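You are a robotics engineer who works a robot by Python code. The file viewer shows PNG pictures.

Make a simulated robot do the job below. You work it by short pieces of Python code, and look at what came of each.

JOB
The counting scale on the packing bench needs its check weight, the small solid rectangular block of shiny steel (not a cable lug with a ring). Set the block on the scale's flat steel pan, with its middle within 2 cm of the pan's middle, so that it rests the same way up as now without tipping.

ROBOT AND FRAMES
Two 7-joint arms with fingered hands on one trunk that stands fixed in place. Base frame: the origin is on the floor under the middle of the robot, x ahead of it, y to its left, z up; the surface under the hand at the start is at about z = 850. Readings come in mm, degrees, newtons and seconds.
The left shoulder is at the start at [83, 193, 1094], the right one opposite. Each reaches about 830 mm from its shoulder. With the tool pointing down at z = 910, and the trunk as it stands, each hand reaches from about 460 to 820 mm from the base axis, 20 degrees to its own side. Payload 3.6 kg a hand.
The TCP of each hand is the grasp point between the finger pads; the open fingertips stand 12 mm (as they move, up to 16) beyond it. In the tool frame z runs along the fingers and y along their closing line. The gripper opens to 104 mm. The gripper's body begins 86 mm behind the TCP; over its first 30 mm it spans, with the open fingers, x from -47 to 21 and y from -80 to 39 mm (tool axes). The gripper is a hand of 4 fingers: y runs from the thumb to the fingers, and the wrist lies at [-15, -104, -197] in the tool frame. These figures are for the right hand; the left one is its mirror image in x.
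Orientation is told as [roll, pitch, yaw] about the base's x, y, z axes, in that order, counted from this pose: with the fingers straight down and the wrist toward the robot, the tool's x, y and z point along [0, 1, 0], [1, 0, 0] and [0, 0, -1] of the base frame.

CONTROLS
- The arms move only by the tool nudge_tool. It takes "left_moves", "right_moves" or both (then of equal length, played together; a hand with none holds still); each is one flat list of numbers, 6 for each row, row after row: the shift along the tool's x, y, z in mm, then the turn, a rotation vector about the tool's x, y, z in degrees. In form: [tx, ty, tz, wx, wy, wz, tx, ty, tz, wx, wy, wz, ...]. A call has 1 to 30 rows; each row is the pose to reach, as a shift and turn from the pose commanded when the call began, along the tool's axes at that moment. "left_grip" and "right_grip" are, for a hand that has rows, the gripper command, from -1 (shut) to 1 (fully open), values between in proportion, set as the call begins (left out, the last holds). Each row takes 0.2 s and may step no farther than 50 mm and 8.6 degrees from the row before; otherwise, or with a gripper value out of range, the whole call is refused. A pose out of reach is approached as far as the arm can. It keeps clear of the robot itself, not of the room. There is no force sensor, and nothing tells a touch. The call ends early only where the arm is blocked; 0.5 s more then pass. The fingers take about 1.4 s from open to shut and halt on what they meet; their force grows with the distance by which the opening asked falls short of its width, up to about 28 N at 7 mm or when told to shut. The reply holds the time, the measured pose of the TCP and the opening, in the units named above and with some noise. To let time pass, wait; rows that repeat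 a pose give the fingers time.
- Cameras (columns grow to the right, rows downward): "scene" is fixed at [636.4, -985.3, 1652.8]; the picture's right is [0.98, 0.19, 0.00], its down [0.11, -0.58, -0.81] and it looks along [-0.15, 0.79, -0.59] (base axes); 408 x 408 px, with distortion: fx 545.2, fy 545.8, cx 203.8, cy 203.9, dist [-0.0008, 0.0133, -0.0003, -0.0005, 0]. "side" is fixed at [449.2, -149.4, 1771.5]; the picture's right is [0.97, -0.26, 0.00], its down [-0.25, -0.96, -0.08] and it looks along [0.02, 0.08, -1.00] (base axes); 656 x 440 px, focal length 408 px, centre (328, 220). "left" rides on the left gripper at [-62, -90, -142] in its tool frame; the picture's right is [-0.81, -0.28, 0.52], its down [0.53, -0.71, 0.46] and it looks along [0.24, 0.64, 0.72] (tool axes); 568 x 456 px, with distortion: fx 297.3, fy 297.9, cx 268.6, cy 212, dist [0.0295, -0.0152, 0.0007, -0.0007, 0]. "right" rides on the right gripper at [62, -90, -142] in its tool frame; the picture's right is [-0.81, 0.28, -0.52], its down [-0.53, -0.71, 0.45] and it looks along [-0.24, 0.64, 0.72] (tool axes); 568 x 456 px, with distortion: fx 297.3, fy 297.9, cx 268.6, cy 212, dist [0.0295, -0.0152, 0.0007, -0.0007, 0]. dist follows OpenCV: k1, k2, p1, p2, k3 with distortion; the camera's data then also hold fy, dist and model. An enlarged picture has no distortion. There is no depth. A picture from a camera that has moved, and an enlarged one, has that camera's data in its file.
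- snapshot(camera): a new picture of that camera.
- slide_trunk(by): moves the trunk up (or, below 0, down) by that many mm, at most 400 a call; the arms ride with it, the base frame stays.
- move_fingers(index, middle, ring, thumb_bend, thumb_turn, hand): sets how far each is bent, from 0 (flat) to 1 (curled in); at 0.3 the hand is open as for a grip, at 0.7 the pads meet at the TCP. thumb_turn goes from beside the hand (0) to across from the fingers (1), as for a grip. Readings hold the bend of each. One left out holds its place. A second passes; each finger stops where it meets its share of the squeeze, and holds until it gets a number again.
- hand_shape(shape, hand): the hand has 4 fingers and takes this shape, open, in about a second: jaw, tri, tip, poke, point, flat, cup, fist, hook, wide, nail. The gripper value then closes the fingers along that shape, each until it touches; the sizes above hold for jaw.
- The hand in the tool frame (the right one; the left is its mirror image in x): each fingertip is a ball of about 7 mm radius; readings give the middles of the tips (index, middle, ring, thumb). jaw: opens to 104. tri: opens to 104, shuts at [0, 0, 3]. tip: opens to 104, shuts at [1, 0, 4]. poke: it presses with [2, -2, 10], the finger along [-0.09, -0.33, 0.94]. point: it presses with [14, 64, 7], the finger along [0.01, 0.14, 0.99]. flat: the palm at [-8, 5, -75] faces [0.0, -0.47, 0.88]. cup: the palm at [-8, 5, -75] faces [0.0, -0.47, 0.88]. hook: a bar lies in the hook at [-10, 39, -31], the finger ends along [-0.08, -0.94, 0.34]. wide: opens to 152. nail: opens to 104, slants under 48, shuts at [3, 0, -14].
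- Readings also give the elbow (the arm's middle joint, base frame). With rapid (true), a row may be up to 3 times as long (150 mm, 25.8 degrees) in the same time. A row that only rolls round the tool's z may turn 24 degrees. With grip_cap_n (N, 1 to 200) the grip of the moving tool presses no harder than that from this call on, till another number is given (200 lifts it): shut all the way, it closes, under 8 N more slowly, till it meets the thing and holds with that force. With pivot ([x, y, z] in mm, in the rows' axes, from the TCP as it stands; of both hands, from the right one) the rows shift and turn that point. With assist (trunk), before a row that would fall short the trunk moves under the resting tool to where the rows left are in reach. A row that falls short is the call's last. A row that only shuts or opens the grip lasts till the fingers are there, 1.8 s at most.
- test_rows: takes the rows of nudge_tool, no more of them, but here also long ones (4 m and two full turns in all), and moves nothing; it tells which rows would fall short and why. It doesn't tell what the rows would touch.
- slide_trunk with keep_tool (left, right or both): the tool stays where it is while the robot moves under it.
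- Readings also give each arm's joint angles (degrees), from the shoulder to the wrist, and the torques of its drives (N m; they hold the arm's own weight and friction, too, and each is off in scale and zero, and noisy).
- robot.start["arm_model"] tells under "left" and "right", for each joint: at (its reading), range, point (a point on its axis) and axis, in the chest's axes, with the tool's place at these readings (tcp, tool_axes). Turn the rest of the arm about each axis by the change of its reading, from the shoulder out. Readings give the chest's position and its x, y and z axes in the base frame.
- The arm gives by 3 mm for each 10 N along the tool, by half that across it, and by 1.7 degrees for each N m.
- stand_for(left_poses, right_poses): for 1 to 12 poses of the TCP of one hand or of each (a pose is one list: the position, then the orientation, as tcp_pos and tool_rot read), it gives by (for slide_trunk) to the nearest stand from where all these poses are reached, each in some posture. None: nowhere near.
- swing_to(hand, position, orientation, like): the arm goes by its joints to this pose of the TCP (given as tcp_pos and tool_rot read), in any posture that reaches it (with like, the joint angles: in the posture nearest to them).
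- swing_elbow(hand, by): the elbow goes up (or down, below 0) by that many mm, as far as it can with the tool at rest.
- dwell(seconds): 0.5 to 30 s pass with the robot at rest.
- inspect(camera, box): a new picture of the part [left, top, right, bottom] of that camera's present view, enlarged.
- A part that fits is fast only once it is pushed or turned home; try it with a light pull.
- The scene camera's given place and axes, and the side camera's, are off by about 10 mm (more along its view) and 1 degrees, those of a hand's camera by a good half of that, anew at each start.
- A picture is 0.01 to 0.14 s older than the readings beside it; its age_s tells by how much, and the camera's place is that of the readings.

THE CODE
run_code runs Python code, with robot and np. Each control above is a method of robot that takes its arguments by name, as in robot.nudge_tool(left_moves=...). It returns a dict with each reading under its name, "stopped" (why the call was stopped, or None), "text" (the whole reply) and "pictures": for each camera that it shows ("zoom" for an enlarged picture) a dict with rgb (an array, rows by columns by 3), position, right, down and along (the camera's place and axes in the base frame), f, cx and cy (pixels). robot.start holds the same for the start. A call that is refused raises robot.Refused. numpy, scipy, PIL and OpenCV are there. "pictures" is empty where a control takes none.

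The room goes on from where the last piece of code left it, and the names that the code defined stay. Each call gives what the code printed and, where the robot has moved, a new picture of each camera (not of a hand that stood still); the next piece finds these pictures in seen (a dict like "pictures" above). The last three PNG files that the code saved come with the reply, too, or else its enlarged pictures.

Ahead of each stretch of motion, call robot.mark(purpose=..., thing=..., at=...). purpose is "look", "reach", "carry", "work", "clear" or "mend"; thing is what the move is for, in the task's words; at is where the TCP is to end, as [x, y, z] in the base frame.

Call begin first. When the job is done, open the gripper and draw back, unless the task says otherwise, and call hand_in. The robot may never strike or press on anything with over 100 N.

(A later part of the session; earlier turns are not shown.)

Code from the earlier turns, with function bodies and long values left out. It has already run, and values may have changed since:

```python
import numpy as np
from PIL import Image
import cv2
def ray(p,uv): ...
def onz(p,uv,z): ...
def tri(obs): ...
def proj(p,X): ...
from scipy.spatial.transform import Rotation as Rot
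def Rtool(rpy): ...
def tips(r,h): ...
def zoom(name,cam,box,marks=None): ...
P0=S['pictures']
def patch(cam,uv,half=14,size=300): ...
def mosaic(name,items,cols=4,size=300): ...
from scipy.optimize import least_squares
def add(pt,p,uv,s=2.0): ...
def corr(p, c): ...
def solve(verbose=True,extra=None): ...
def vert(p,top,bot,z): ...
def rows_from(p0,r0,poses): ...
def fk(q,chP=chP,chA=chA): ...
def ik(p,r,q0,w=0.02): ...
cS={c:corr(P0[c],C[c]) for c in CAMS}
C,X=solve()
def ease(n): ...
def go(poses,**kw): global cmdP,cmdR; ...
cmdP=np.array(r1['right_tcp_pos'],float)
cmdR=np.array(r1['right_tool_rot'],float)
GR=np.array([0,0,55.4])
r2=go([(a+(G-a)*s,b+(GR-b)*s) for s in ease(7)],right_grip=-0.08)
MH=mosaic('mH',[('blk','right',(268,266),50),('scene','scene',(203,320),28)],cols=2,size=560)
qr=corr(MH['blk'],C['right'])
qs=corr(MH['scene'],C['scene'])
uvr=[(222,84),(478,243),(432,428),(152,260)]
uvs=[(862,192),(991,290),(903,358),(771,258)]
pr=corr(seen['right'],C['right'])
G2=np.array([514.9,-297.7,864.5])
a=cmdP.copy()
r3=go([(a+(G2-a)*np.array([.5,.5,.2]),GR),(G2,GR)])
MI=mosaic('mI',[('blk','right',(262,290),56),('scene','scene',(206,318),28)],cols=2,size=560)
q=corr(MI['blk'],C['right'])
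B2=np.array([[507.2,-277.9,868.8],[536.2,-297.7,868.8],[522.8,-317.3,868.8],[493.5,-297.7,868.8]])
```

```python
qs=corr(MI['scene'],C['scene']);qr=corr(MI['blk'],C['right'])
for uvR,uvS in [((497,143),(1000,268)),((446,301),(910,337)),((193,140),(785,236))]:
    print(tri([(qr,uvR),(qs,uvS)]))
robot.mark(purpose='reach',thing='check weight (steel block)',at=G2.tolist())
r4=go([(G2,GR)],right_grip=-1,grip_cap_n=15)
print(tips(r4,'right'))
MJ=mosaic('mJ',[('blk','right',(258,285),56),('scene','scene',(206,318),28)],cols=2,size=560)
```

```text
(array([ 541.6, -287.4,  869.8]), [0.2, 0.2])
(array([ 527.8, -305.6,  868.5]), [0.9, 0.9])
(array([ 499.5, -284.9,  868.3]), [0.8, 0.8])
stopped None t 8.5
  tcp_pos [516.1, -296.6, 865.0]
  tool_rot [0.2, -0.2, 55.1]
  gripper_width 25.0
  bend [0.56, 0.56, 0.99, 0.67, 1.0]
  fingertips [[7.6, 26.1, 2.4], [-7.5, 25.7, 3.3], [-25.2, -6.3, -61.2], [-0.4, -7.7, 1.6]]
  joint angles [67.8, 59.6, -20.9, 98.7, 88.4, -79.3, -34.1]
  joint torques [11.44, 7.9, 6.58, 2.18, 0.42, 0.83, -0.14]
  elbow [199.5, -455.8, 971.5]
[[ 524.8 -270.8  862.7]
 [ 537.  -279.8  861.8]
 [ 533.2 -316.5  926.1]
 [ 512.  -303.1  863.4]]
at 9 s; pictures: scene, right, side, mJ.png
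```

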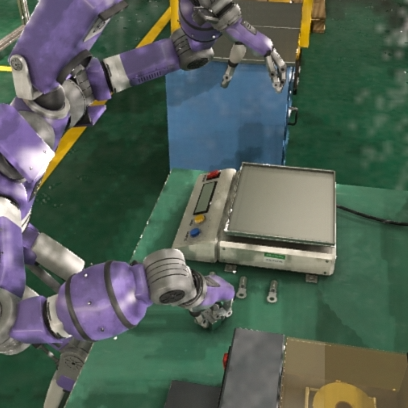

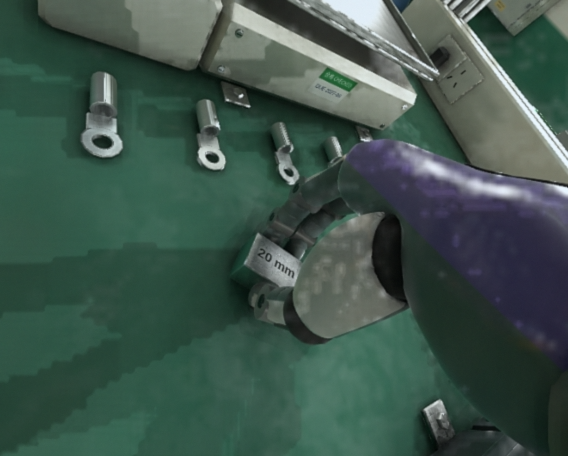

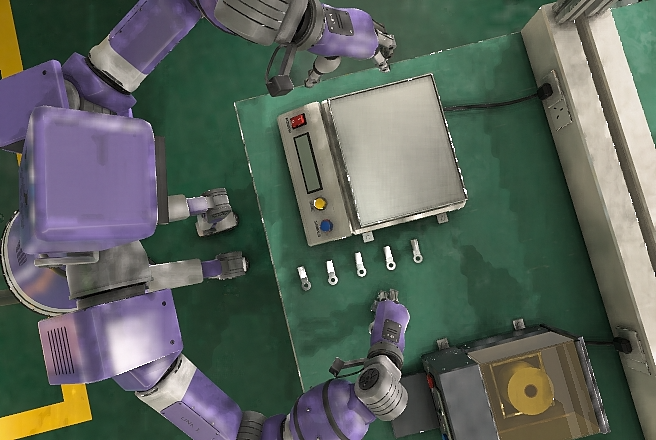

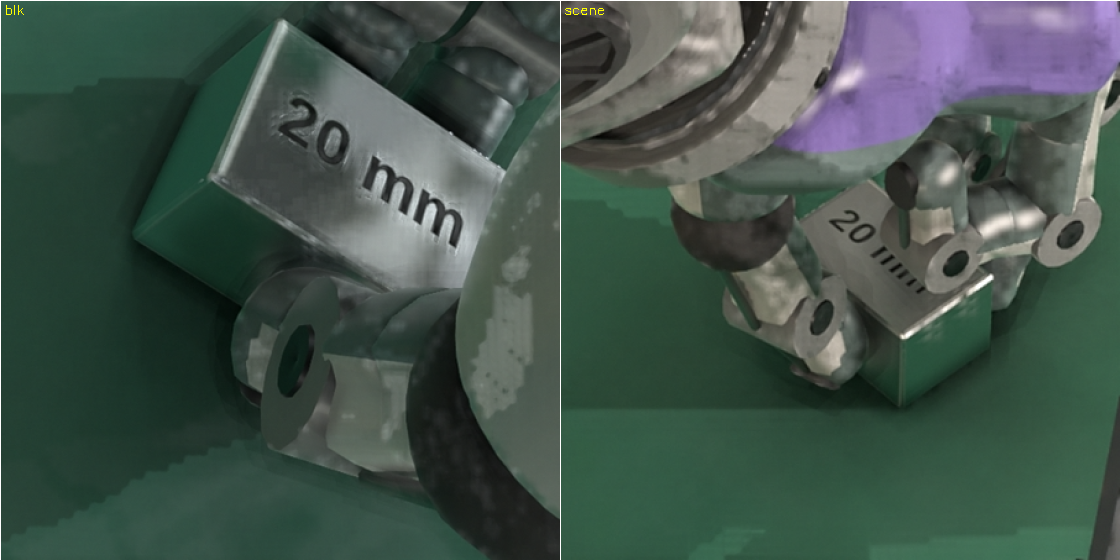

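```python
qs=corr(MJ['scene'],C['scene']);qr=corr(MJ['blk'],C['right'])
c0=onz(qr,(281,18),868.8);c3=onz(qr,(209,179),868.8);c1=onz(qs,(993,276),868.8);c2=onz(qs,(901,338),868.8)
Bc=np.array([c0,c1,c2,c3]);print(Bc,Bc.mean(0))
Rg=Rtool(r4['right_tool_rot']);Tg=np.array(r4['right_tcp_pos'])
Bt=(Bc-Tg)@Rg;print('in tool',Bt,Bt.mean(0))
off=Bt.mean(0)
PAN=np.array([631.2,30.9]);ZF=929.0
Rn=Rtool(GR)
H=np.array([*(PAN-(Rn@np.array([off[0],off[1]+2,0]))[:2]),ZF+16+12])
print('hover',H)
def bez(Ps,n):
    t=np.linspace(0,1,400)[:,None];Ps=np.array(Ps,float)
    c=(1-t)**3*Ps[0]+3*(1-t)**2*t*Ps[1]+3*(1-t)*t**2*Ps[2]+t**3*Ps[3]
    L=np.r_[0,np.cumsum(np.linalg.norm(np.diff(c,axis=0),axis=1))]
    return np.array([[np.interp(s*L[-1],L,c[:,k]) for k in range(3)] for s in ease(n)])
path=bez([G2,[G2[0],G2[1],1060],[H[0],H[1],1030],H],18)
print(path,np.linalg.norm(np.diff(path,axis=0),axis=1).max())
print(robot.test_rows(right_moves=rows_from(cmdP,cmdR,[(p,GR) for p in path]+[(H-[0,0,13],GR)]))['text'])
```

```text
[[ 511.3 -267.1  868.8]
 [ 540.4 -289.   868.8]
 [ 525.9 -307.5  868.8]
 [ 497.4 -286.1  868.8]] [ 518.8 -287.4  868.8]
in tool [[ 20.8  21.5  -3.7]
 [-15.6  20.2  -3.8]
 [-14.2  -3.3  -3.9]
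 [ 21.4  -2.   -3.7]] [ 3.1  9.1 -3.8]
hover [627.5  20.  957. ]
[[ 514.9 -297.7  867.8]
 [ 515.1 -297.2  877.7]
 [ 515.8 -295.1  893.7]
 [ 517.8 -289.5  914.7]
 [ 521.9 -277.9  938.7]
 [ 528.7 -258.7  962.3]
 [ 538.  -232.4  982.6]
 [ 549.3 -200.7  997.7]
 [ 561.5 -166.1 1007.4]
 [ 574.1 -130.5 1012.1]
 [ 586.4  -95.8 1012.5]
 [ 597.9  -63.4 1009.1]
 [ 608.1  -34.6 1002.4]
 [ 616.6  -10.8  993.1]
 [ 622.8    6.8  981.6]
 [ 626.3   16.8  969.6]
 [ 627.4   19.8  960.3]
 [ 627.5   20.   957. ]] 38.00506452726599
every row is in reach
right fingertips at the last pose, as now bent (base frame): [[638.0, 45.0, 942.0], [651.0, 36.0, 942.0], [646.0, -1.0, 1007.0], [625.0, 13.0, 943.0]]
at 9 s; pictures: scene, side
```

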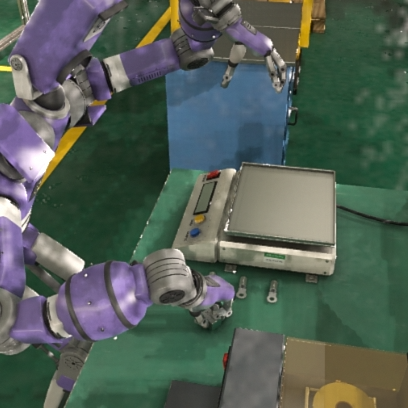

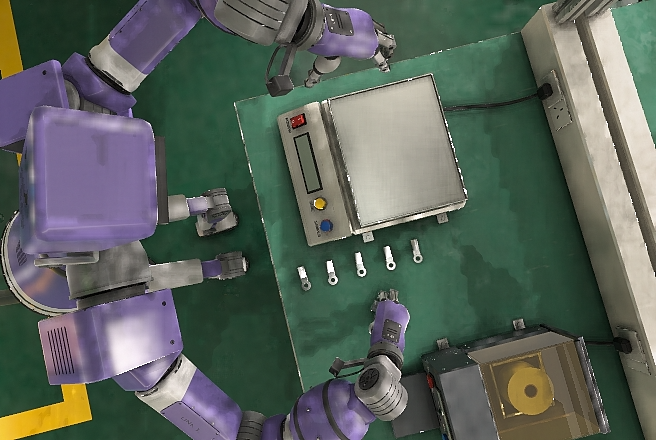

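```python
robot.mark(purpose='carry',thing='check weight (steel block) to the scale pan',at=[float(H[0]),float(H[1]),945.0])
r5=go([(p,GR) for p in path])
u=proj(cS['scene'],np.array([631,31,950]));print(u)
MK=mosaic('mK',[('blk','right',(258,285),56),('scene','scene',u,28)],cols=2,size=560)
```

```text
stopped None t 12.5
  tcp_pos [630.3, 19.5, 958.0]
  tool_rot [0.2, -0.2, 55.1]
  gripper_width 25.0
  bend [0.56, 0.56, 1.0, 0.66, 1.0]
  fingertips [[8.0, 24.5, 2.9], [-7.8, 24.5, 3.2], [-24.7, -4.3, -65.2], [0.0, -9.3, 1.6]]
  joint angles [105.7, 12.2, -45.7, 72.9, 64.2, -83.9, -8.8]
  joint torques [18.46, -1.26, 5.59, 3.49, 0.02, 1.09, -0.16]
  elbow [385.6, -237.2, 1022.2]
[284.3 193.7]
at 13 s; pictures: scene, right, side, mK.png
```

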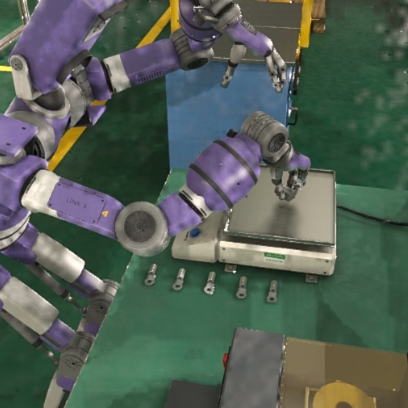

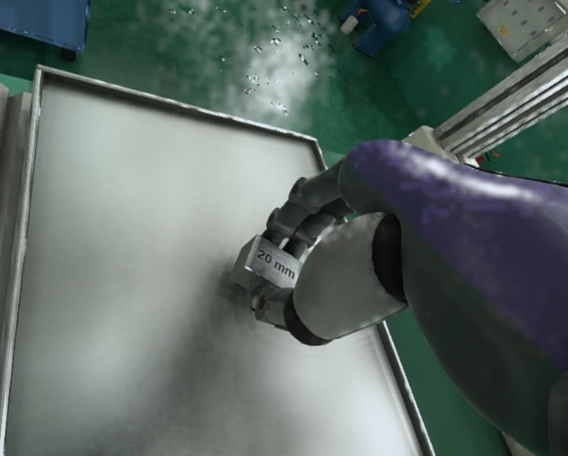

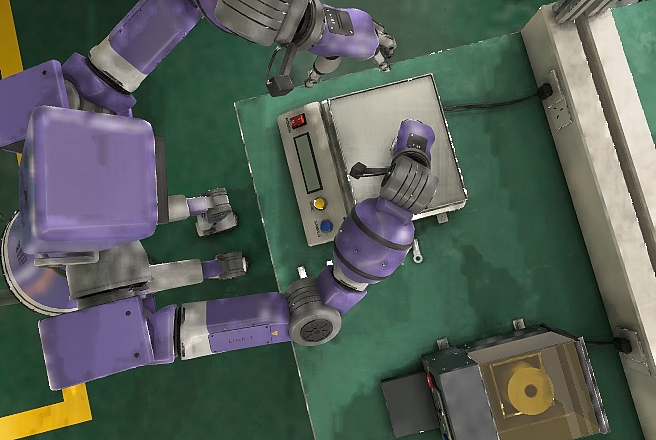

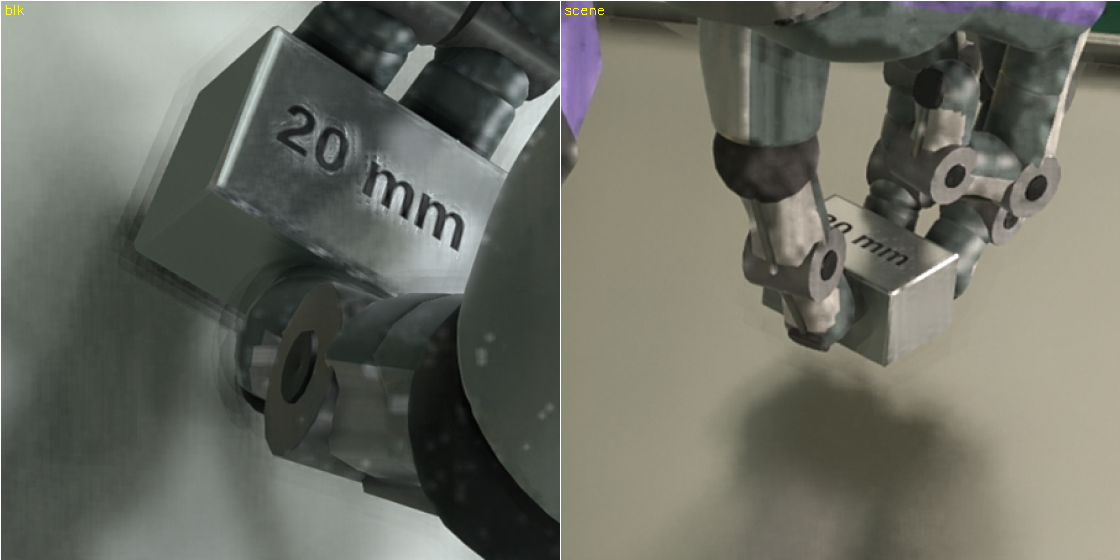

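```python
def fitblock(obs,x0,L=35.2,W=23.4,Hh=19.6):
    loc={'b0':[-L/2,W/2,Hh/2],'b1':[L/2,W/2,Hh/2],'b2':[L/2,-W/2,Hh/2],'b3':[-L/2,-W/2,Hh/2]}
    for i in range(4): loc['c%d'%i]=[*loc['b%d'%i][:2],-Hh/2]
    def f(x):
        R=Rot.from_euler('xyz',x[3:],degrees=True).as_matrix()
        return np.concatenate([proj(corr(p,C[p['cam']]),x[:3]+R@np.array(loc[n]))-uv for n,p,uv in obs])
    o=least_squares(f,np.array(x0,float));return o.x,np.abs(o.fun).max()
print(fitblock([('b0',MJ['blk'],(281,18)),('b3',MJ['blk'],(209,179)),('c3',MJ['blk'],(133,234)),('b1',MJ['scene'],(993,276)),('b2',MJ['scene'],(901,338)),('c2',MJ['scene'],(900,407))],[519,-287,859,0,0,-35]))
print(fitblock([('b0',MK['blk'],(277,26)),('b3',MK['blk'],(214,187)),('c3',MK['blk'],(133,246)),('b1',MK['scene'],(958,255)),('b2',MK['scene'],(890,294)),('c2',MK['scene'],(887,366)),('b0',MK['scene'],(836,194))],[631,30,952,0,0,-35]))
pr=corr(seen['right'],C['right'])
for n in ['NL','FL']: print(n,proj(pr,X[n]))
ML=mosaic('mL',[('NL','right',(42,74),18),('FL','right',(315,146),18)],cols=2,size=500)
```

```text
(array([ 518.9, -287. ,  858.4,    0. ,    0. ,  -37. ]), np.float64(1.9225565559102904))
(array([634.7,  28.9, 953.5,  -1.6,  -0.2, -35.6]), np.float64(3.739326969767717))
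NL [37.5 65.6]
FL [316.1 138.5]
at 13 s; pictures: mL.png
```

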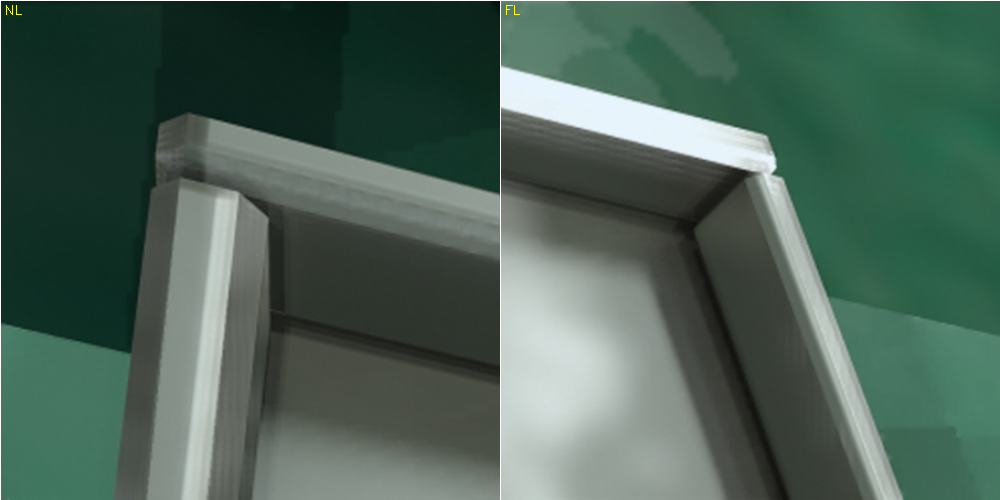

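```python
print(vert(ML['FL'],(752,170),np.array([692,232]),936.6),vert(ML['NL'],(236,170),np.array([255,310]),936.6))
D=H+np.array([-4.0,0.8,-15.0])
robot.mark(purpose='carry',thing='check weight (steel block) onto the scale pan',at=D.tolist())
a=cmdP.copy()
r6=go([(a+(D-a)*np.array(s),GR) for s in [(.3,.3,.2),(.75,.75,.5),(1,1,.75),(1,1,.92),(1,1,1)]])
MM=mosaic('mM',[('blk','right',(258,285),56),('scene','scene',(284,197),28)],cols=2,size=560)
```

```text
(array([743.6, 167.4, 936.6]), np.float64(929.4), np.float64(1.6)) (array([519.1, 168.6, 936.6]), np.float64(928.8), np.float64(16.2))
stopped None t 14.0
  tcp_pos [624.9, 20.5, 943.7]
  tool_rot [0.3, -0.3, 55.1]
  gripper_width 24.8
  bend [0.57, 0.57, 1.0, 0.66, 1.0]
  fingertips [[9.3, 25.0, 3.0], [-9.2, 25.2, 2.4], [-24.7, -4.3, -65.2], [1.6, -8.9, 1.9]]
  joint angles [104.3, 13.7, -47.6, 75.3, 64.7, -82.0, -7.5]
  joint torques [18.06, -1.19, 5.4, 2.45, 0.08, 0.73, -0.19]
  elbow [383.2, -245.1, 1013.1]
at 14 s; pictures: scene, right, side, mM.png
```

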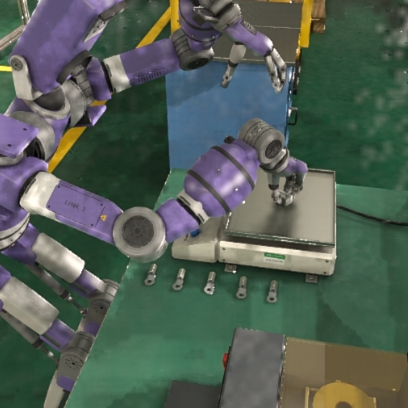

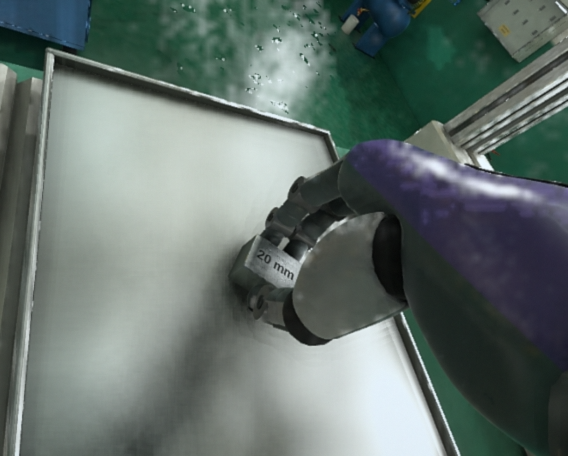

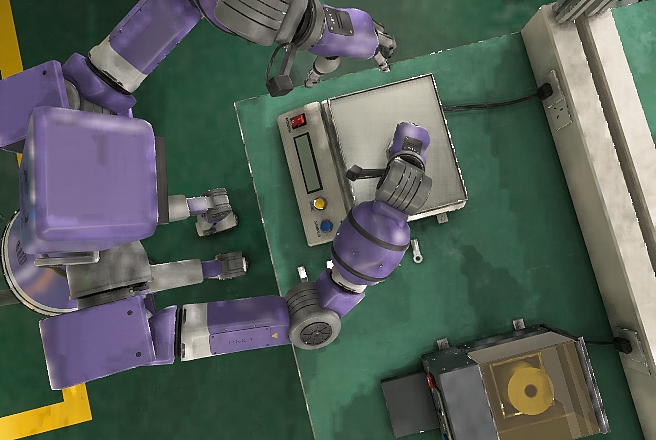

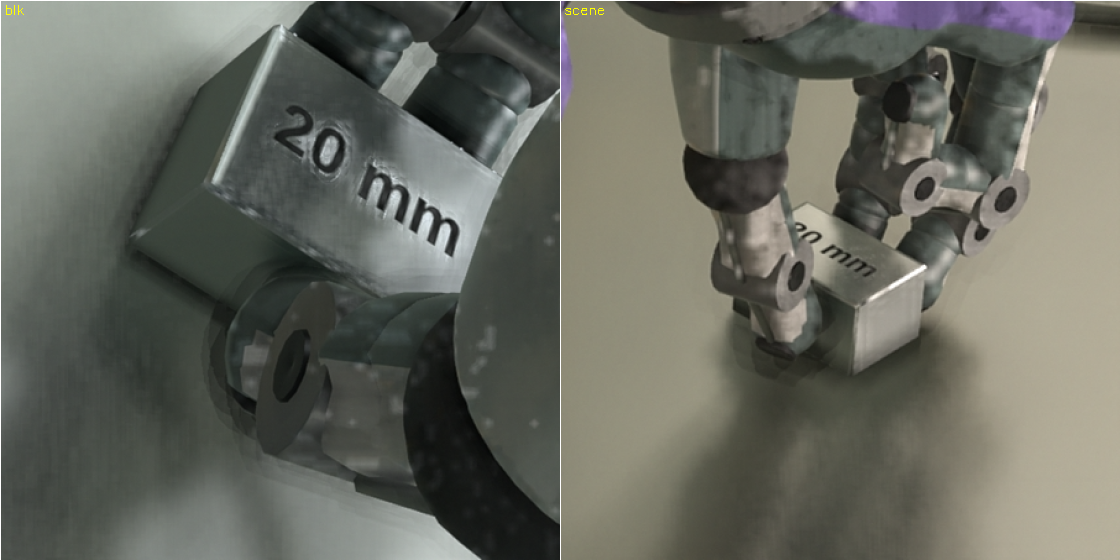

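```python
b6=fitblock([('b0',MM['blk'],(279,24)),('b3',MM['blk'],(209,184)),('c3',MM['blk'],(130,245)),('b1',MM['scene'],(927,266)),('b2',MM['scene'],(857,305)),('c2',MM['scene'],(853,376)),('b0',MM['scene'],(806,202))],[631,30,940,0,0,-35]);print(b6)
robot.mark(purpose='clear',thing='check weight (steel block)',at=D.tolist())
r7=go([(D,GR)],right_grip=0.02)
MN=mosaic('mN',[('blk','right',(258,280),60),('scene','scene',(284,197),28)],cols=2,size=560)
```

```text
(array([628.6,  30.1, 937.9,  -1.1,  -0.4, -36.3]), np.float64(2.0491905346051453))
stopped None t 15.6
  tcp_pos [624.8, 20.5, 943.8]
  tool_rot [0.3, -0.2, 55.1]
  gripper_width 53.5
  bend [0.49, 0.49, 0.95, 0.5, 1.0]
  fingertips [[8.9, 34.2, 4.1], [-9.7, 33.5, 3.9], [-25.1, -6.7, -56.4], [0.0, -34.0, 3.0]]
  joint angles [104.3, 13.7, -47.6, 75.3, 64.7, -82.1, -7.5]
  joint torques [18.32, -1.02, 5.29, 3.06, 0.06, 0.84, -0.16]
  elbow [383.2, -245.1, 1013.1]
at 16 s; pictures: scene, right, side, mN.png
```

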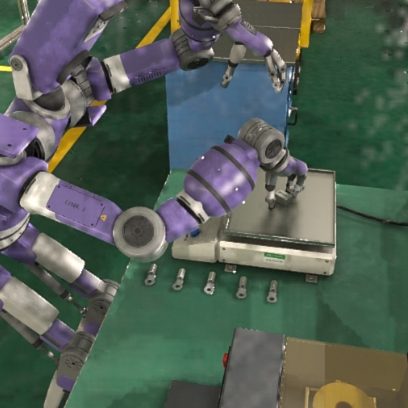

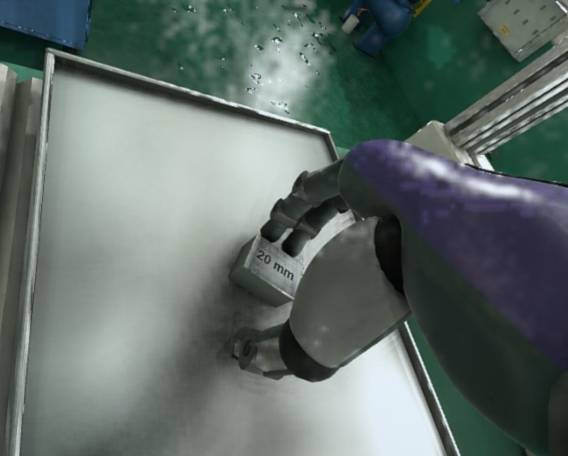

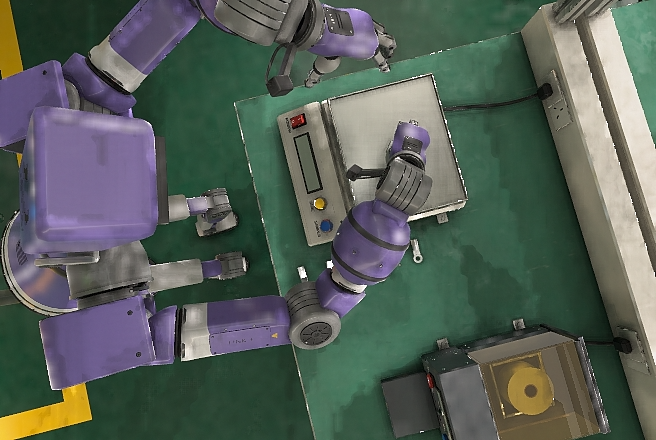

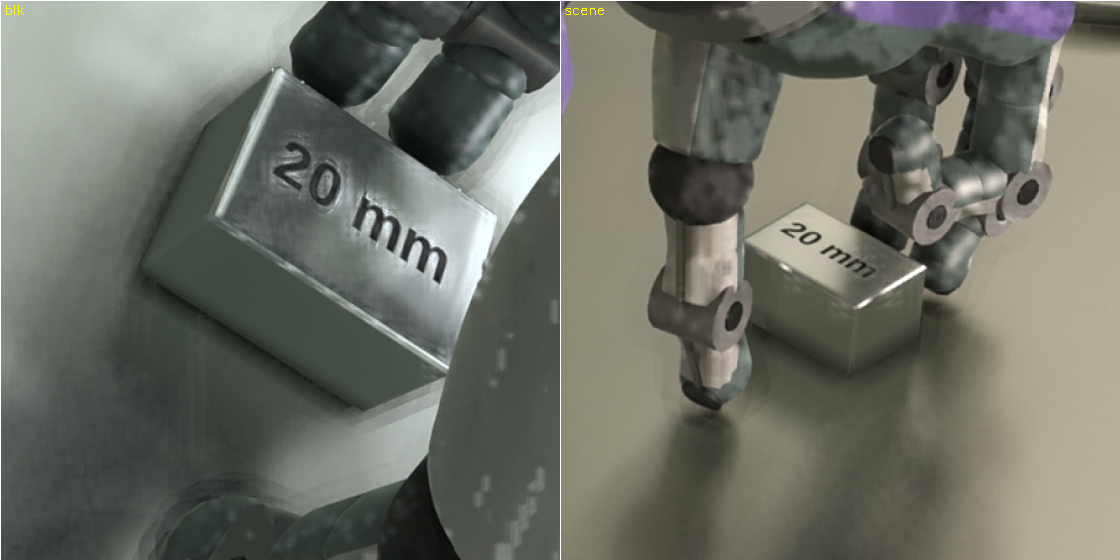

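```python
E=np.array([575,-65,1075.])
robot.mark(purpose='clear',thing='check weight (steel block)',at=E.tolist())
path=bez([D,D+[0,0,95],D+[-10,-18,125],E],11)
print(path)
t=robot.test_rows(right_moves=rows_from(cmdP,cmdR,[(p,GR) for p in path]));print(t['text'])
if 'every row is in reach' in t['text']:
    r8=go([(p,GR) for p in path],right_grip=1)
    ub=proj(corr(seen['right'],C['right']),[629,30,940]);us=proj(cS['side'],[629,30,940]);print(ub,us)
    MO=mosaic('mO',[('right','right',ub,24),('scene','scene',(284,197),24),('side','side',us,20),('left','left',proj(cS['left'],[629,30,940]),30)],cols=2,size=480)
```

```text
[[ 623.5   20.8  945.9]
 [ 623.4   20.7  957.2]
 [ 623.    19.9  974.9]
 [ 621.7   17.6  997.6]
 [ 618.4   11.9 1022.8]
 [ 611.7   -0.1 1046. ]
 [ 601.5  -18.1 1061.6]
 [ 591.   -36.8 1069.5]
 [ 582.4  -51.9 1073.1]
 [ 576.9  -61.7 1074.6]
 [ 575.   -65.  1075. ]]
every row is in reach
right fingertips at the last pose, as now bent (base frame): [[589.0, -33.0, 1072.0], [604.0, -43.0, 1072.0], [594.0, -86.0, 1132.0], [557.0, -94.0, 1073.0]]
stopped None t 18.2
  tcp_pos [576.3, -66.3, 1075.3]
  tool_rot [0.3, -0.3, 55.1]
  gripper_width 104.1
  bend [0.3, 0.3, 0.95, 0.3, 0.97]
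  fingertips [[9.5, 59.5, 3.8], [-8.0, 59.2, 4.2], [-25.1, -6.7, -56.4], [0.2, -59.1, 2.9]]
  joint angles [113.6, 23.1, -37.5, 84.8, 75.3, -99.6, -3.7]
  joint torques [17.23, 0.32, 5.24, 1.25, 0.1, 0.79, -0.17]
  elbow [376.2, -297.8, 1069.8]
[269.5 270.4] [396.3 149. ]
at 18 s; pictures: scene, right, side, mO.png
```

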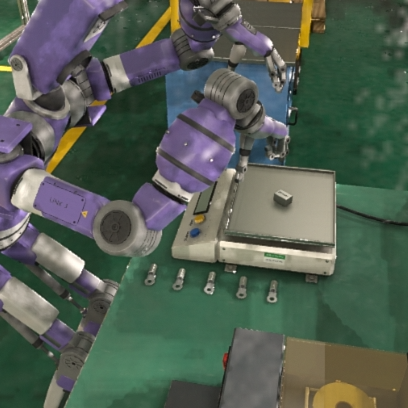

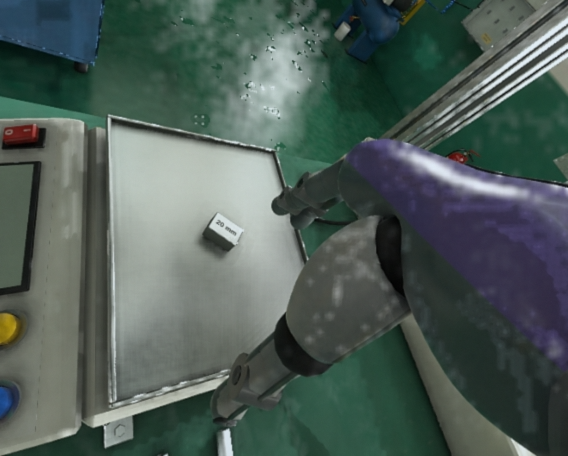

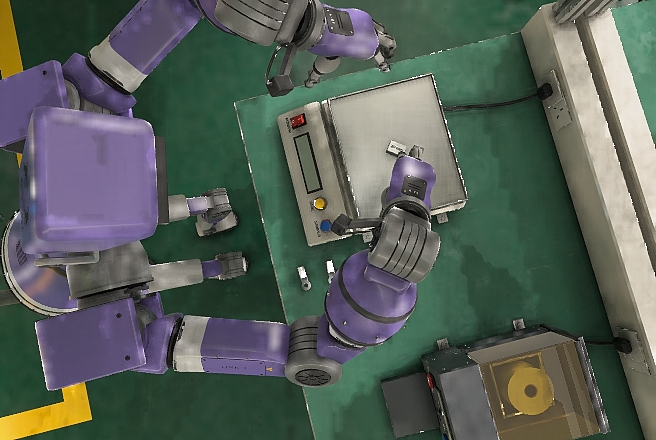

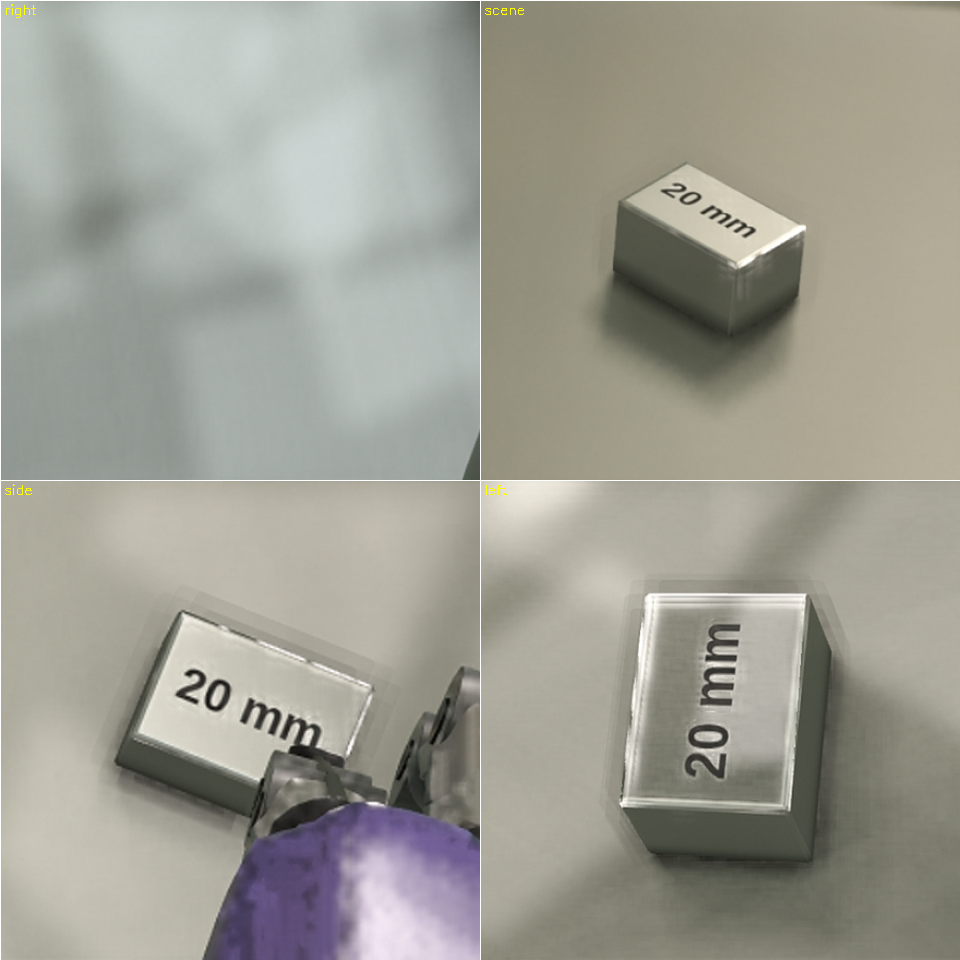

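```python
bf=fitblock([('b0',MO['scene'],(686,162)),('b1',MO['scene'],(806,227)),('b2',MO['scene'],(737,266)),('b3',MO['scene'],(619,201)),('c2',MO['scene'],(732,336)),
 ('b0',MO['side'],(182,611)),('b1',MO['side'],(375,687)),('b3',MO['side'],(133,737)),
 ('b0',MO['left'],(620,806)),('b1',MO['left'],(646,594)),('b2',MO['left'],(807,593)),('b3',MO['left'],(790,812)),('c3',MO['left'],(812,861))],[629,30,940,0,0,-35])
print(bf,'off the middle by',np.linalg.norm(bf[0][:2]-PAN).round(1))
Image.fromarray(cv2.resize(np.hstack([P0['scene']['rgb'][150:408,130:408],seen['scene']['rgb'][150:408,130:408]]),None,fx=2.2,fy=2.2,interpolation=cv2.INTER_CUBIC)).save('cmp.png')
```

```text
(array([628.7,  28.8, 938.7,   0. ,  -0.6, -36.4]), np.float64(2.5531496129136713)) off the middle by 3.3
at 18 s; pictures: cmp.png
```

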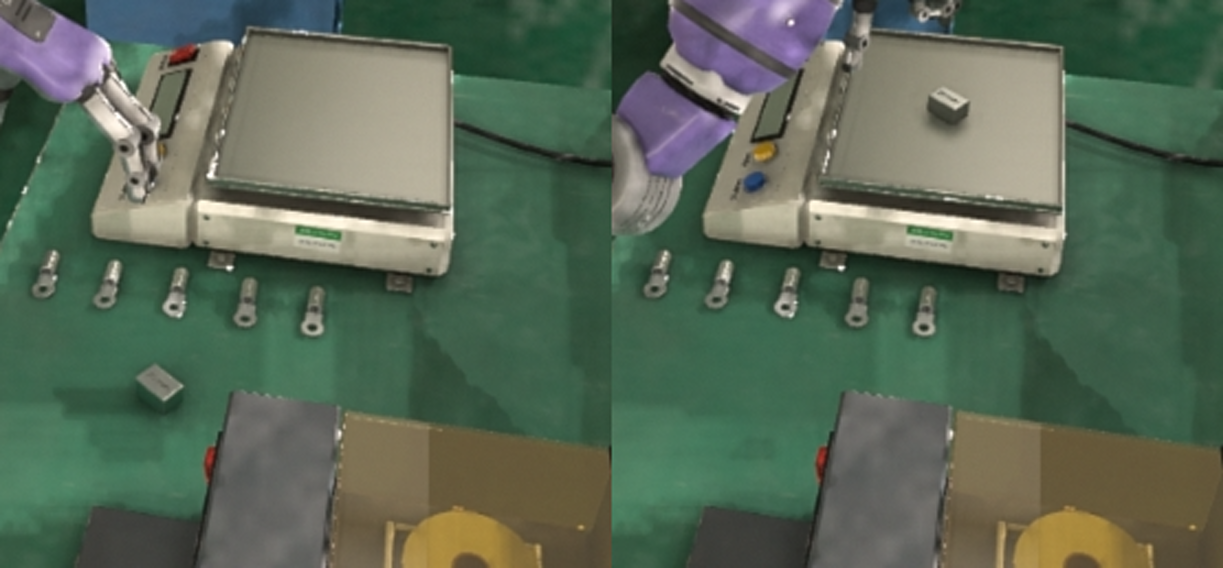

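Request:
hand_in()

```text
Handed in.
```

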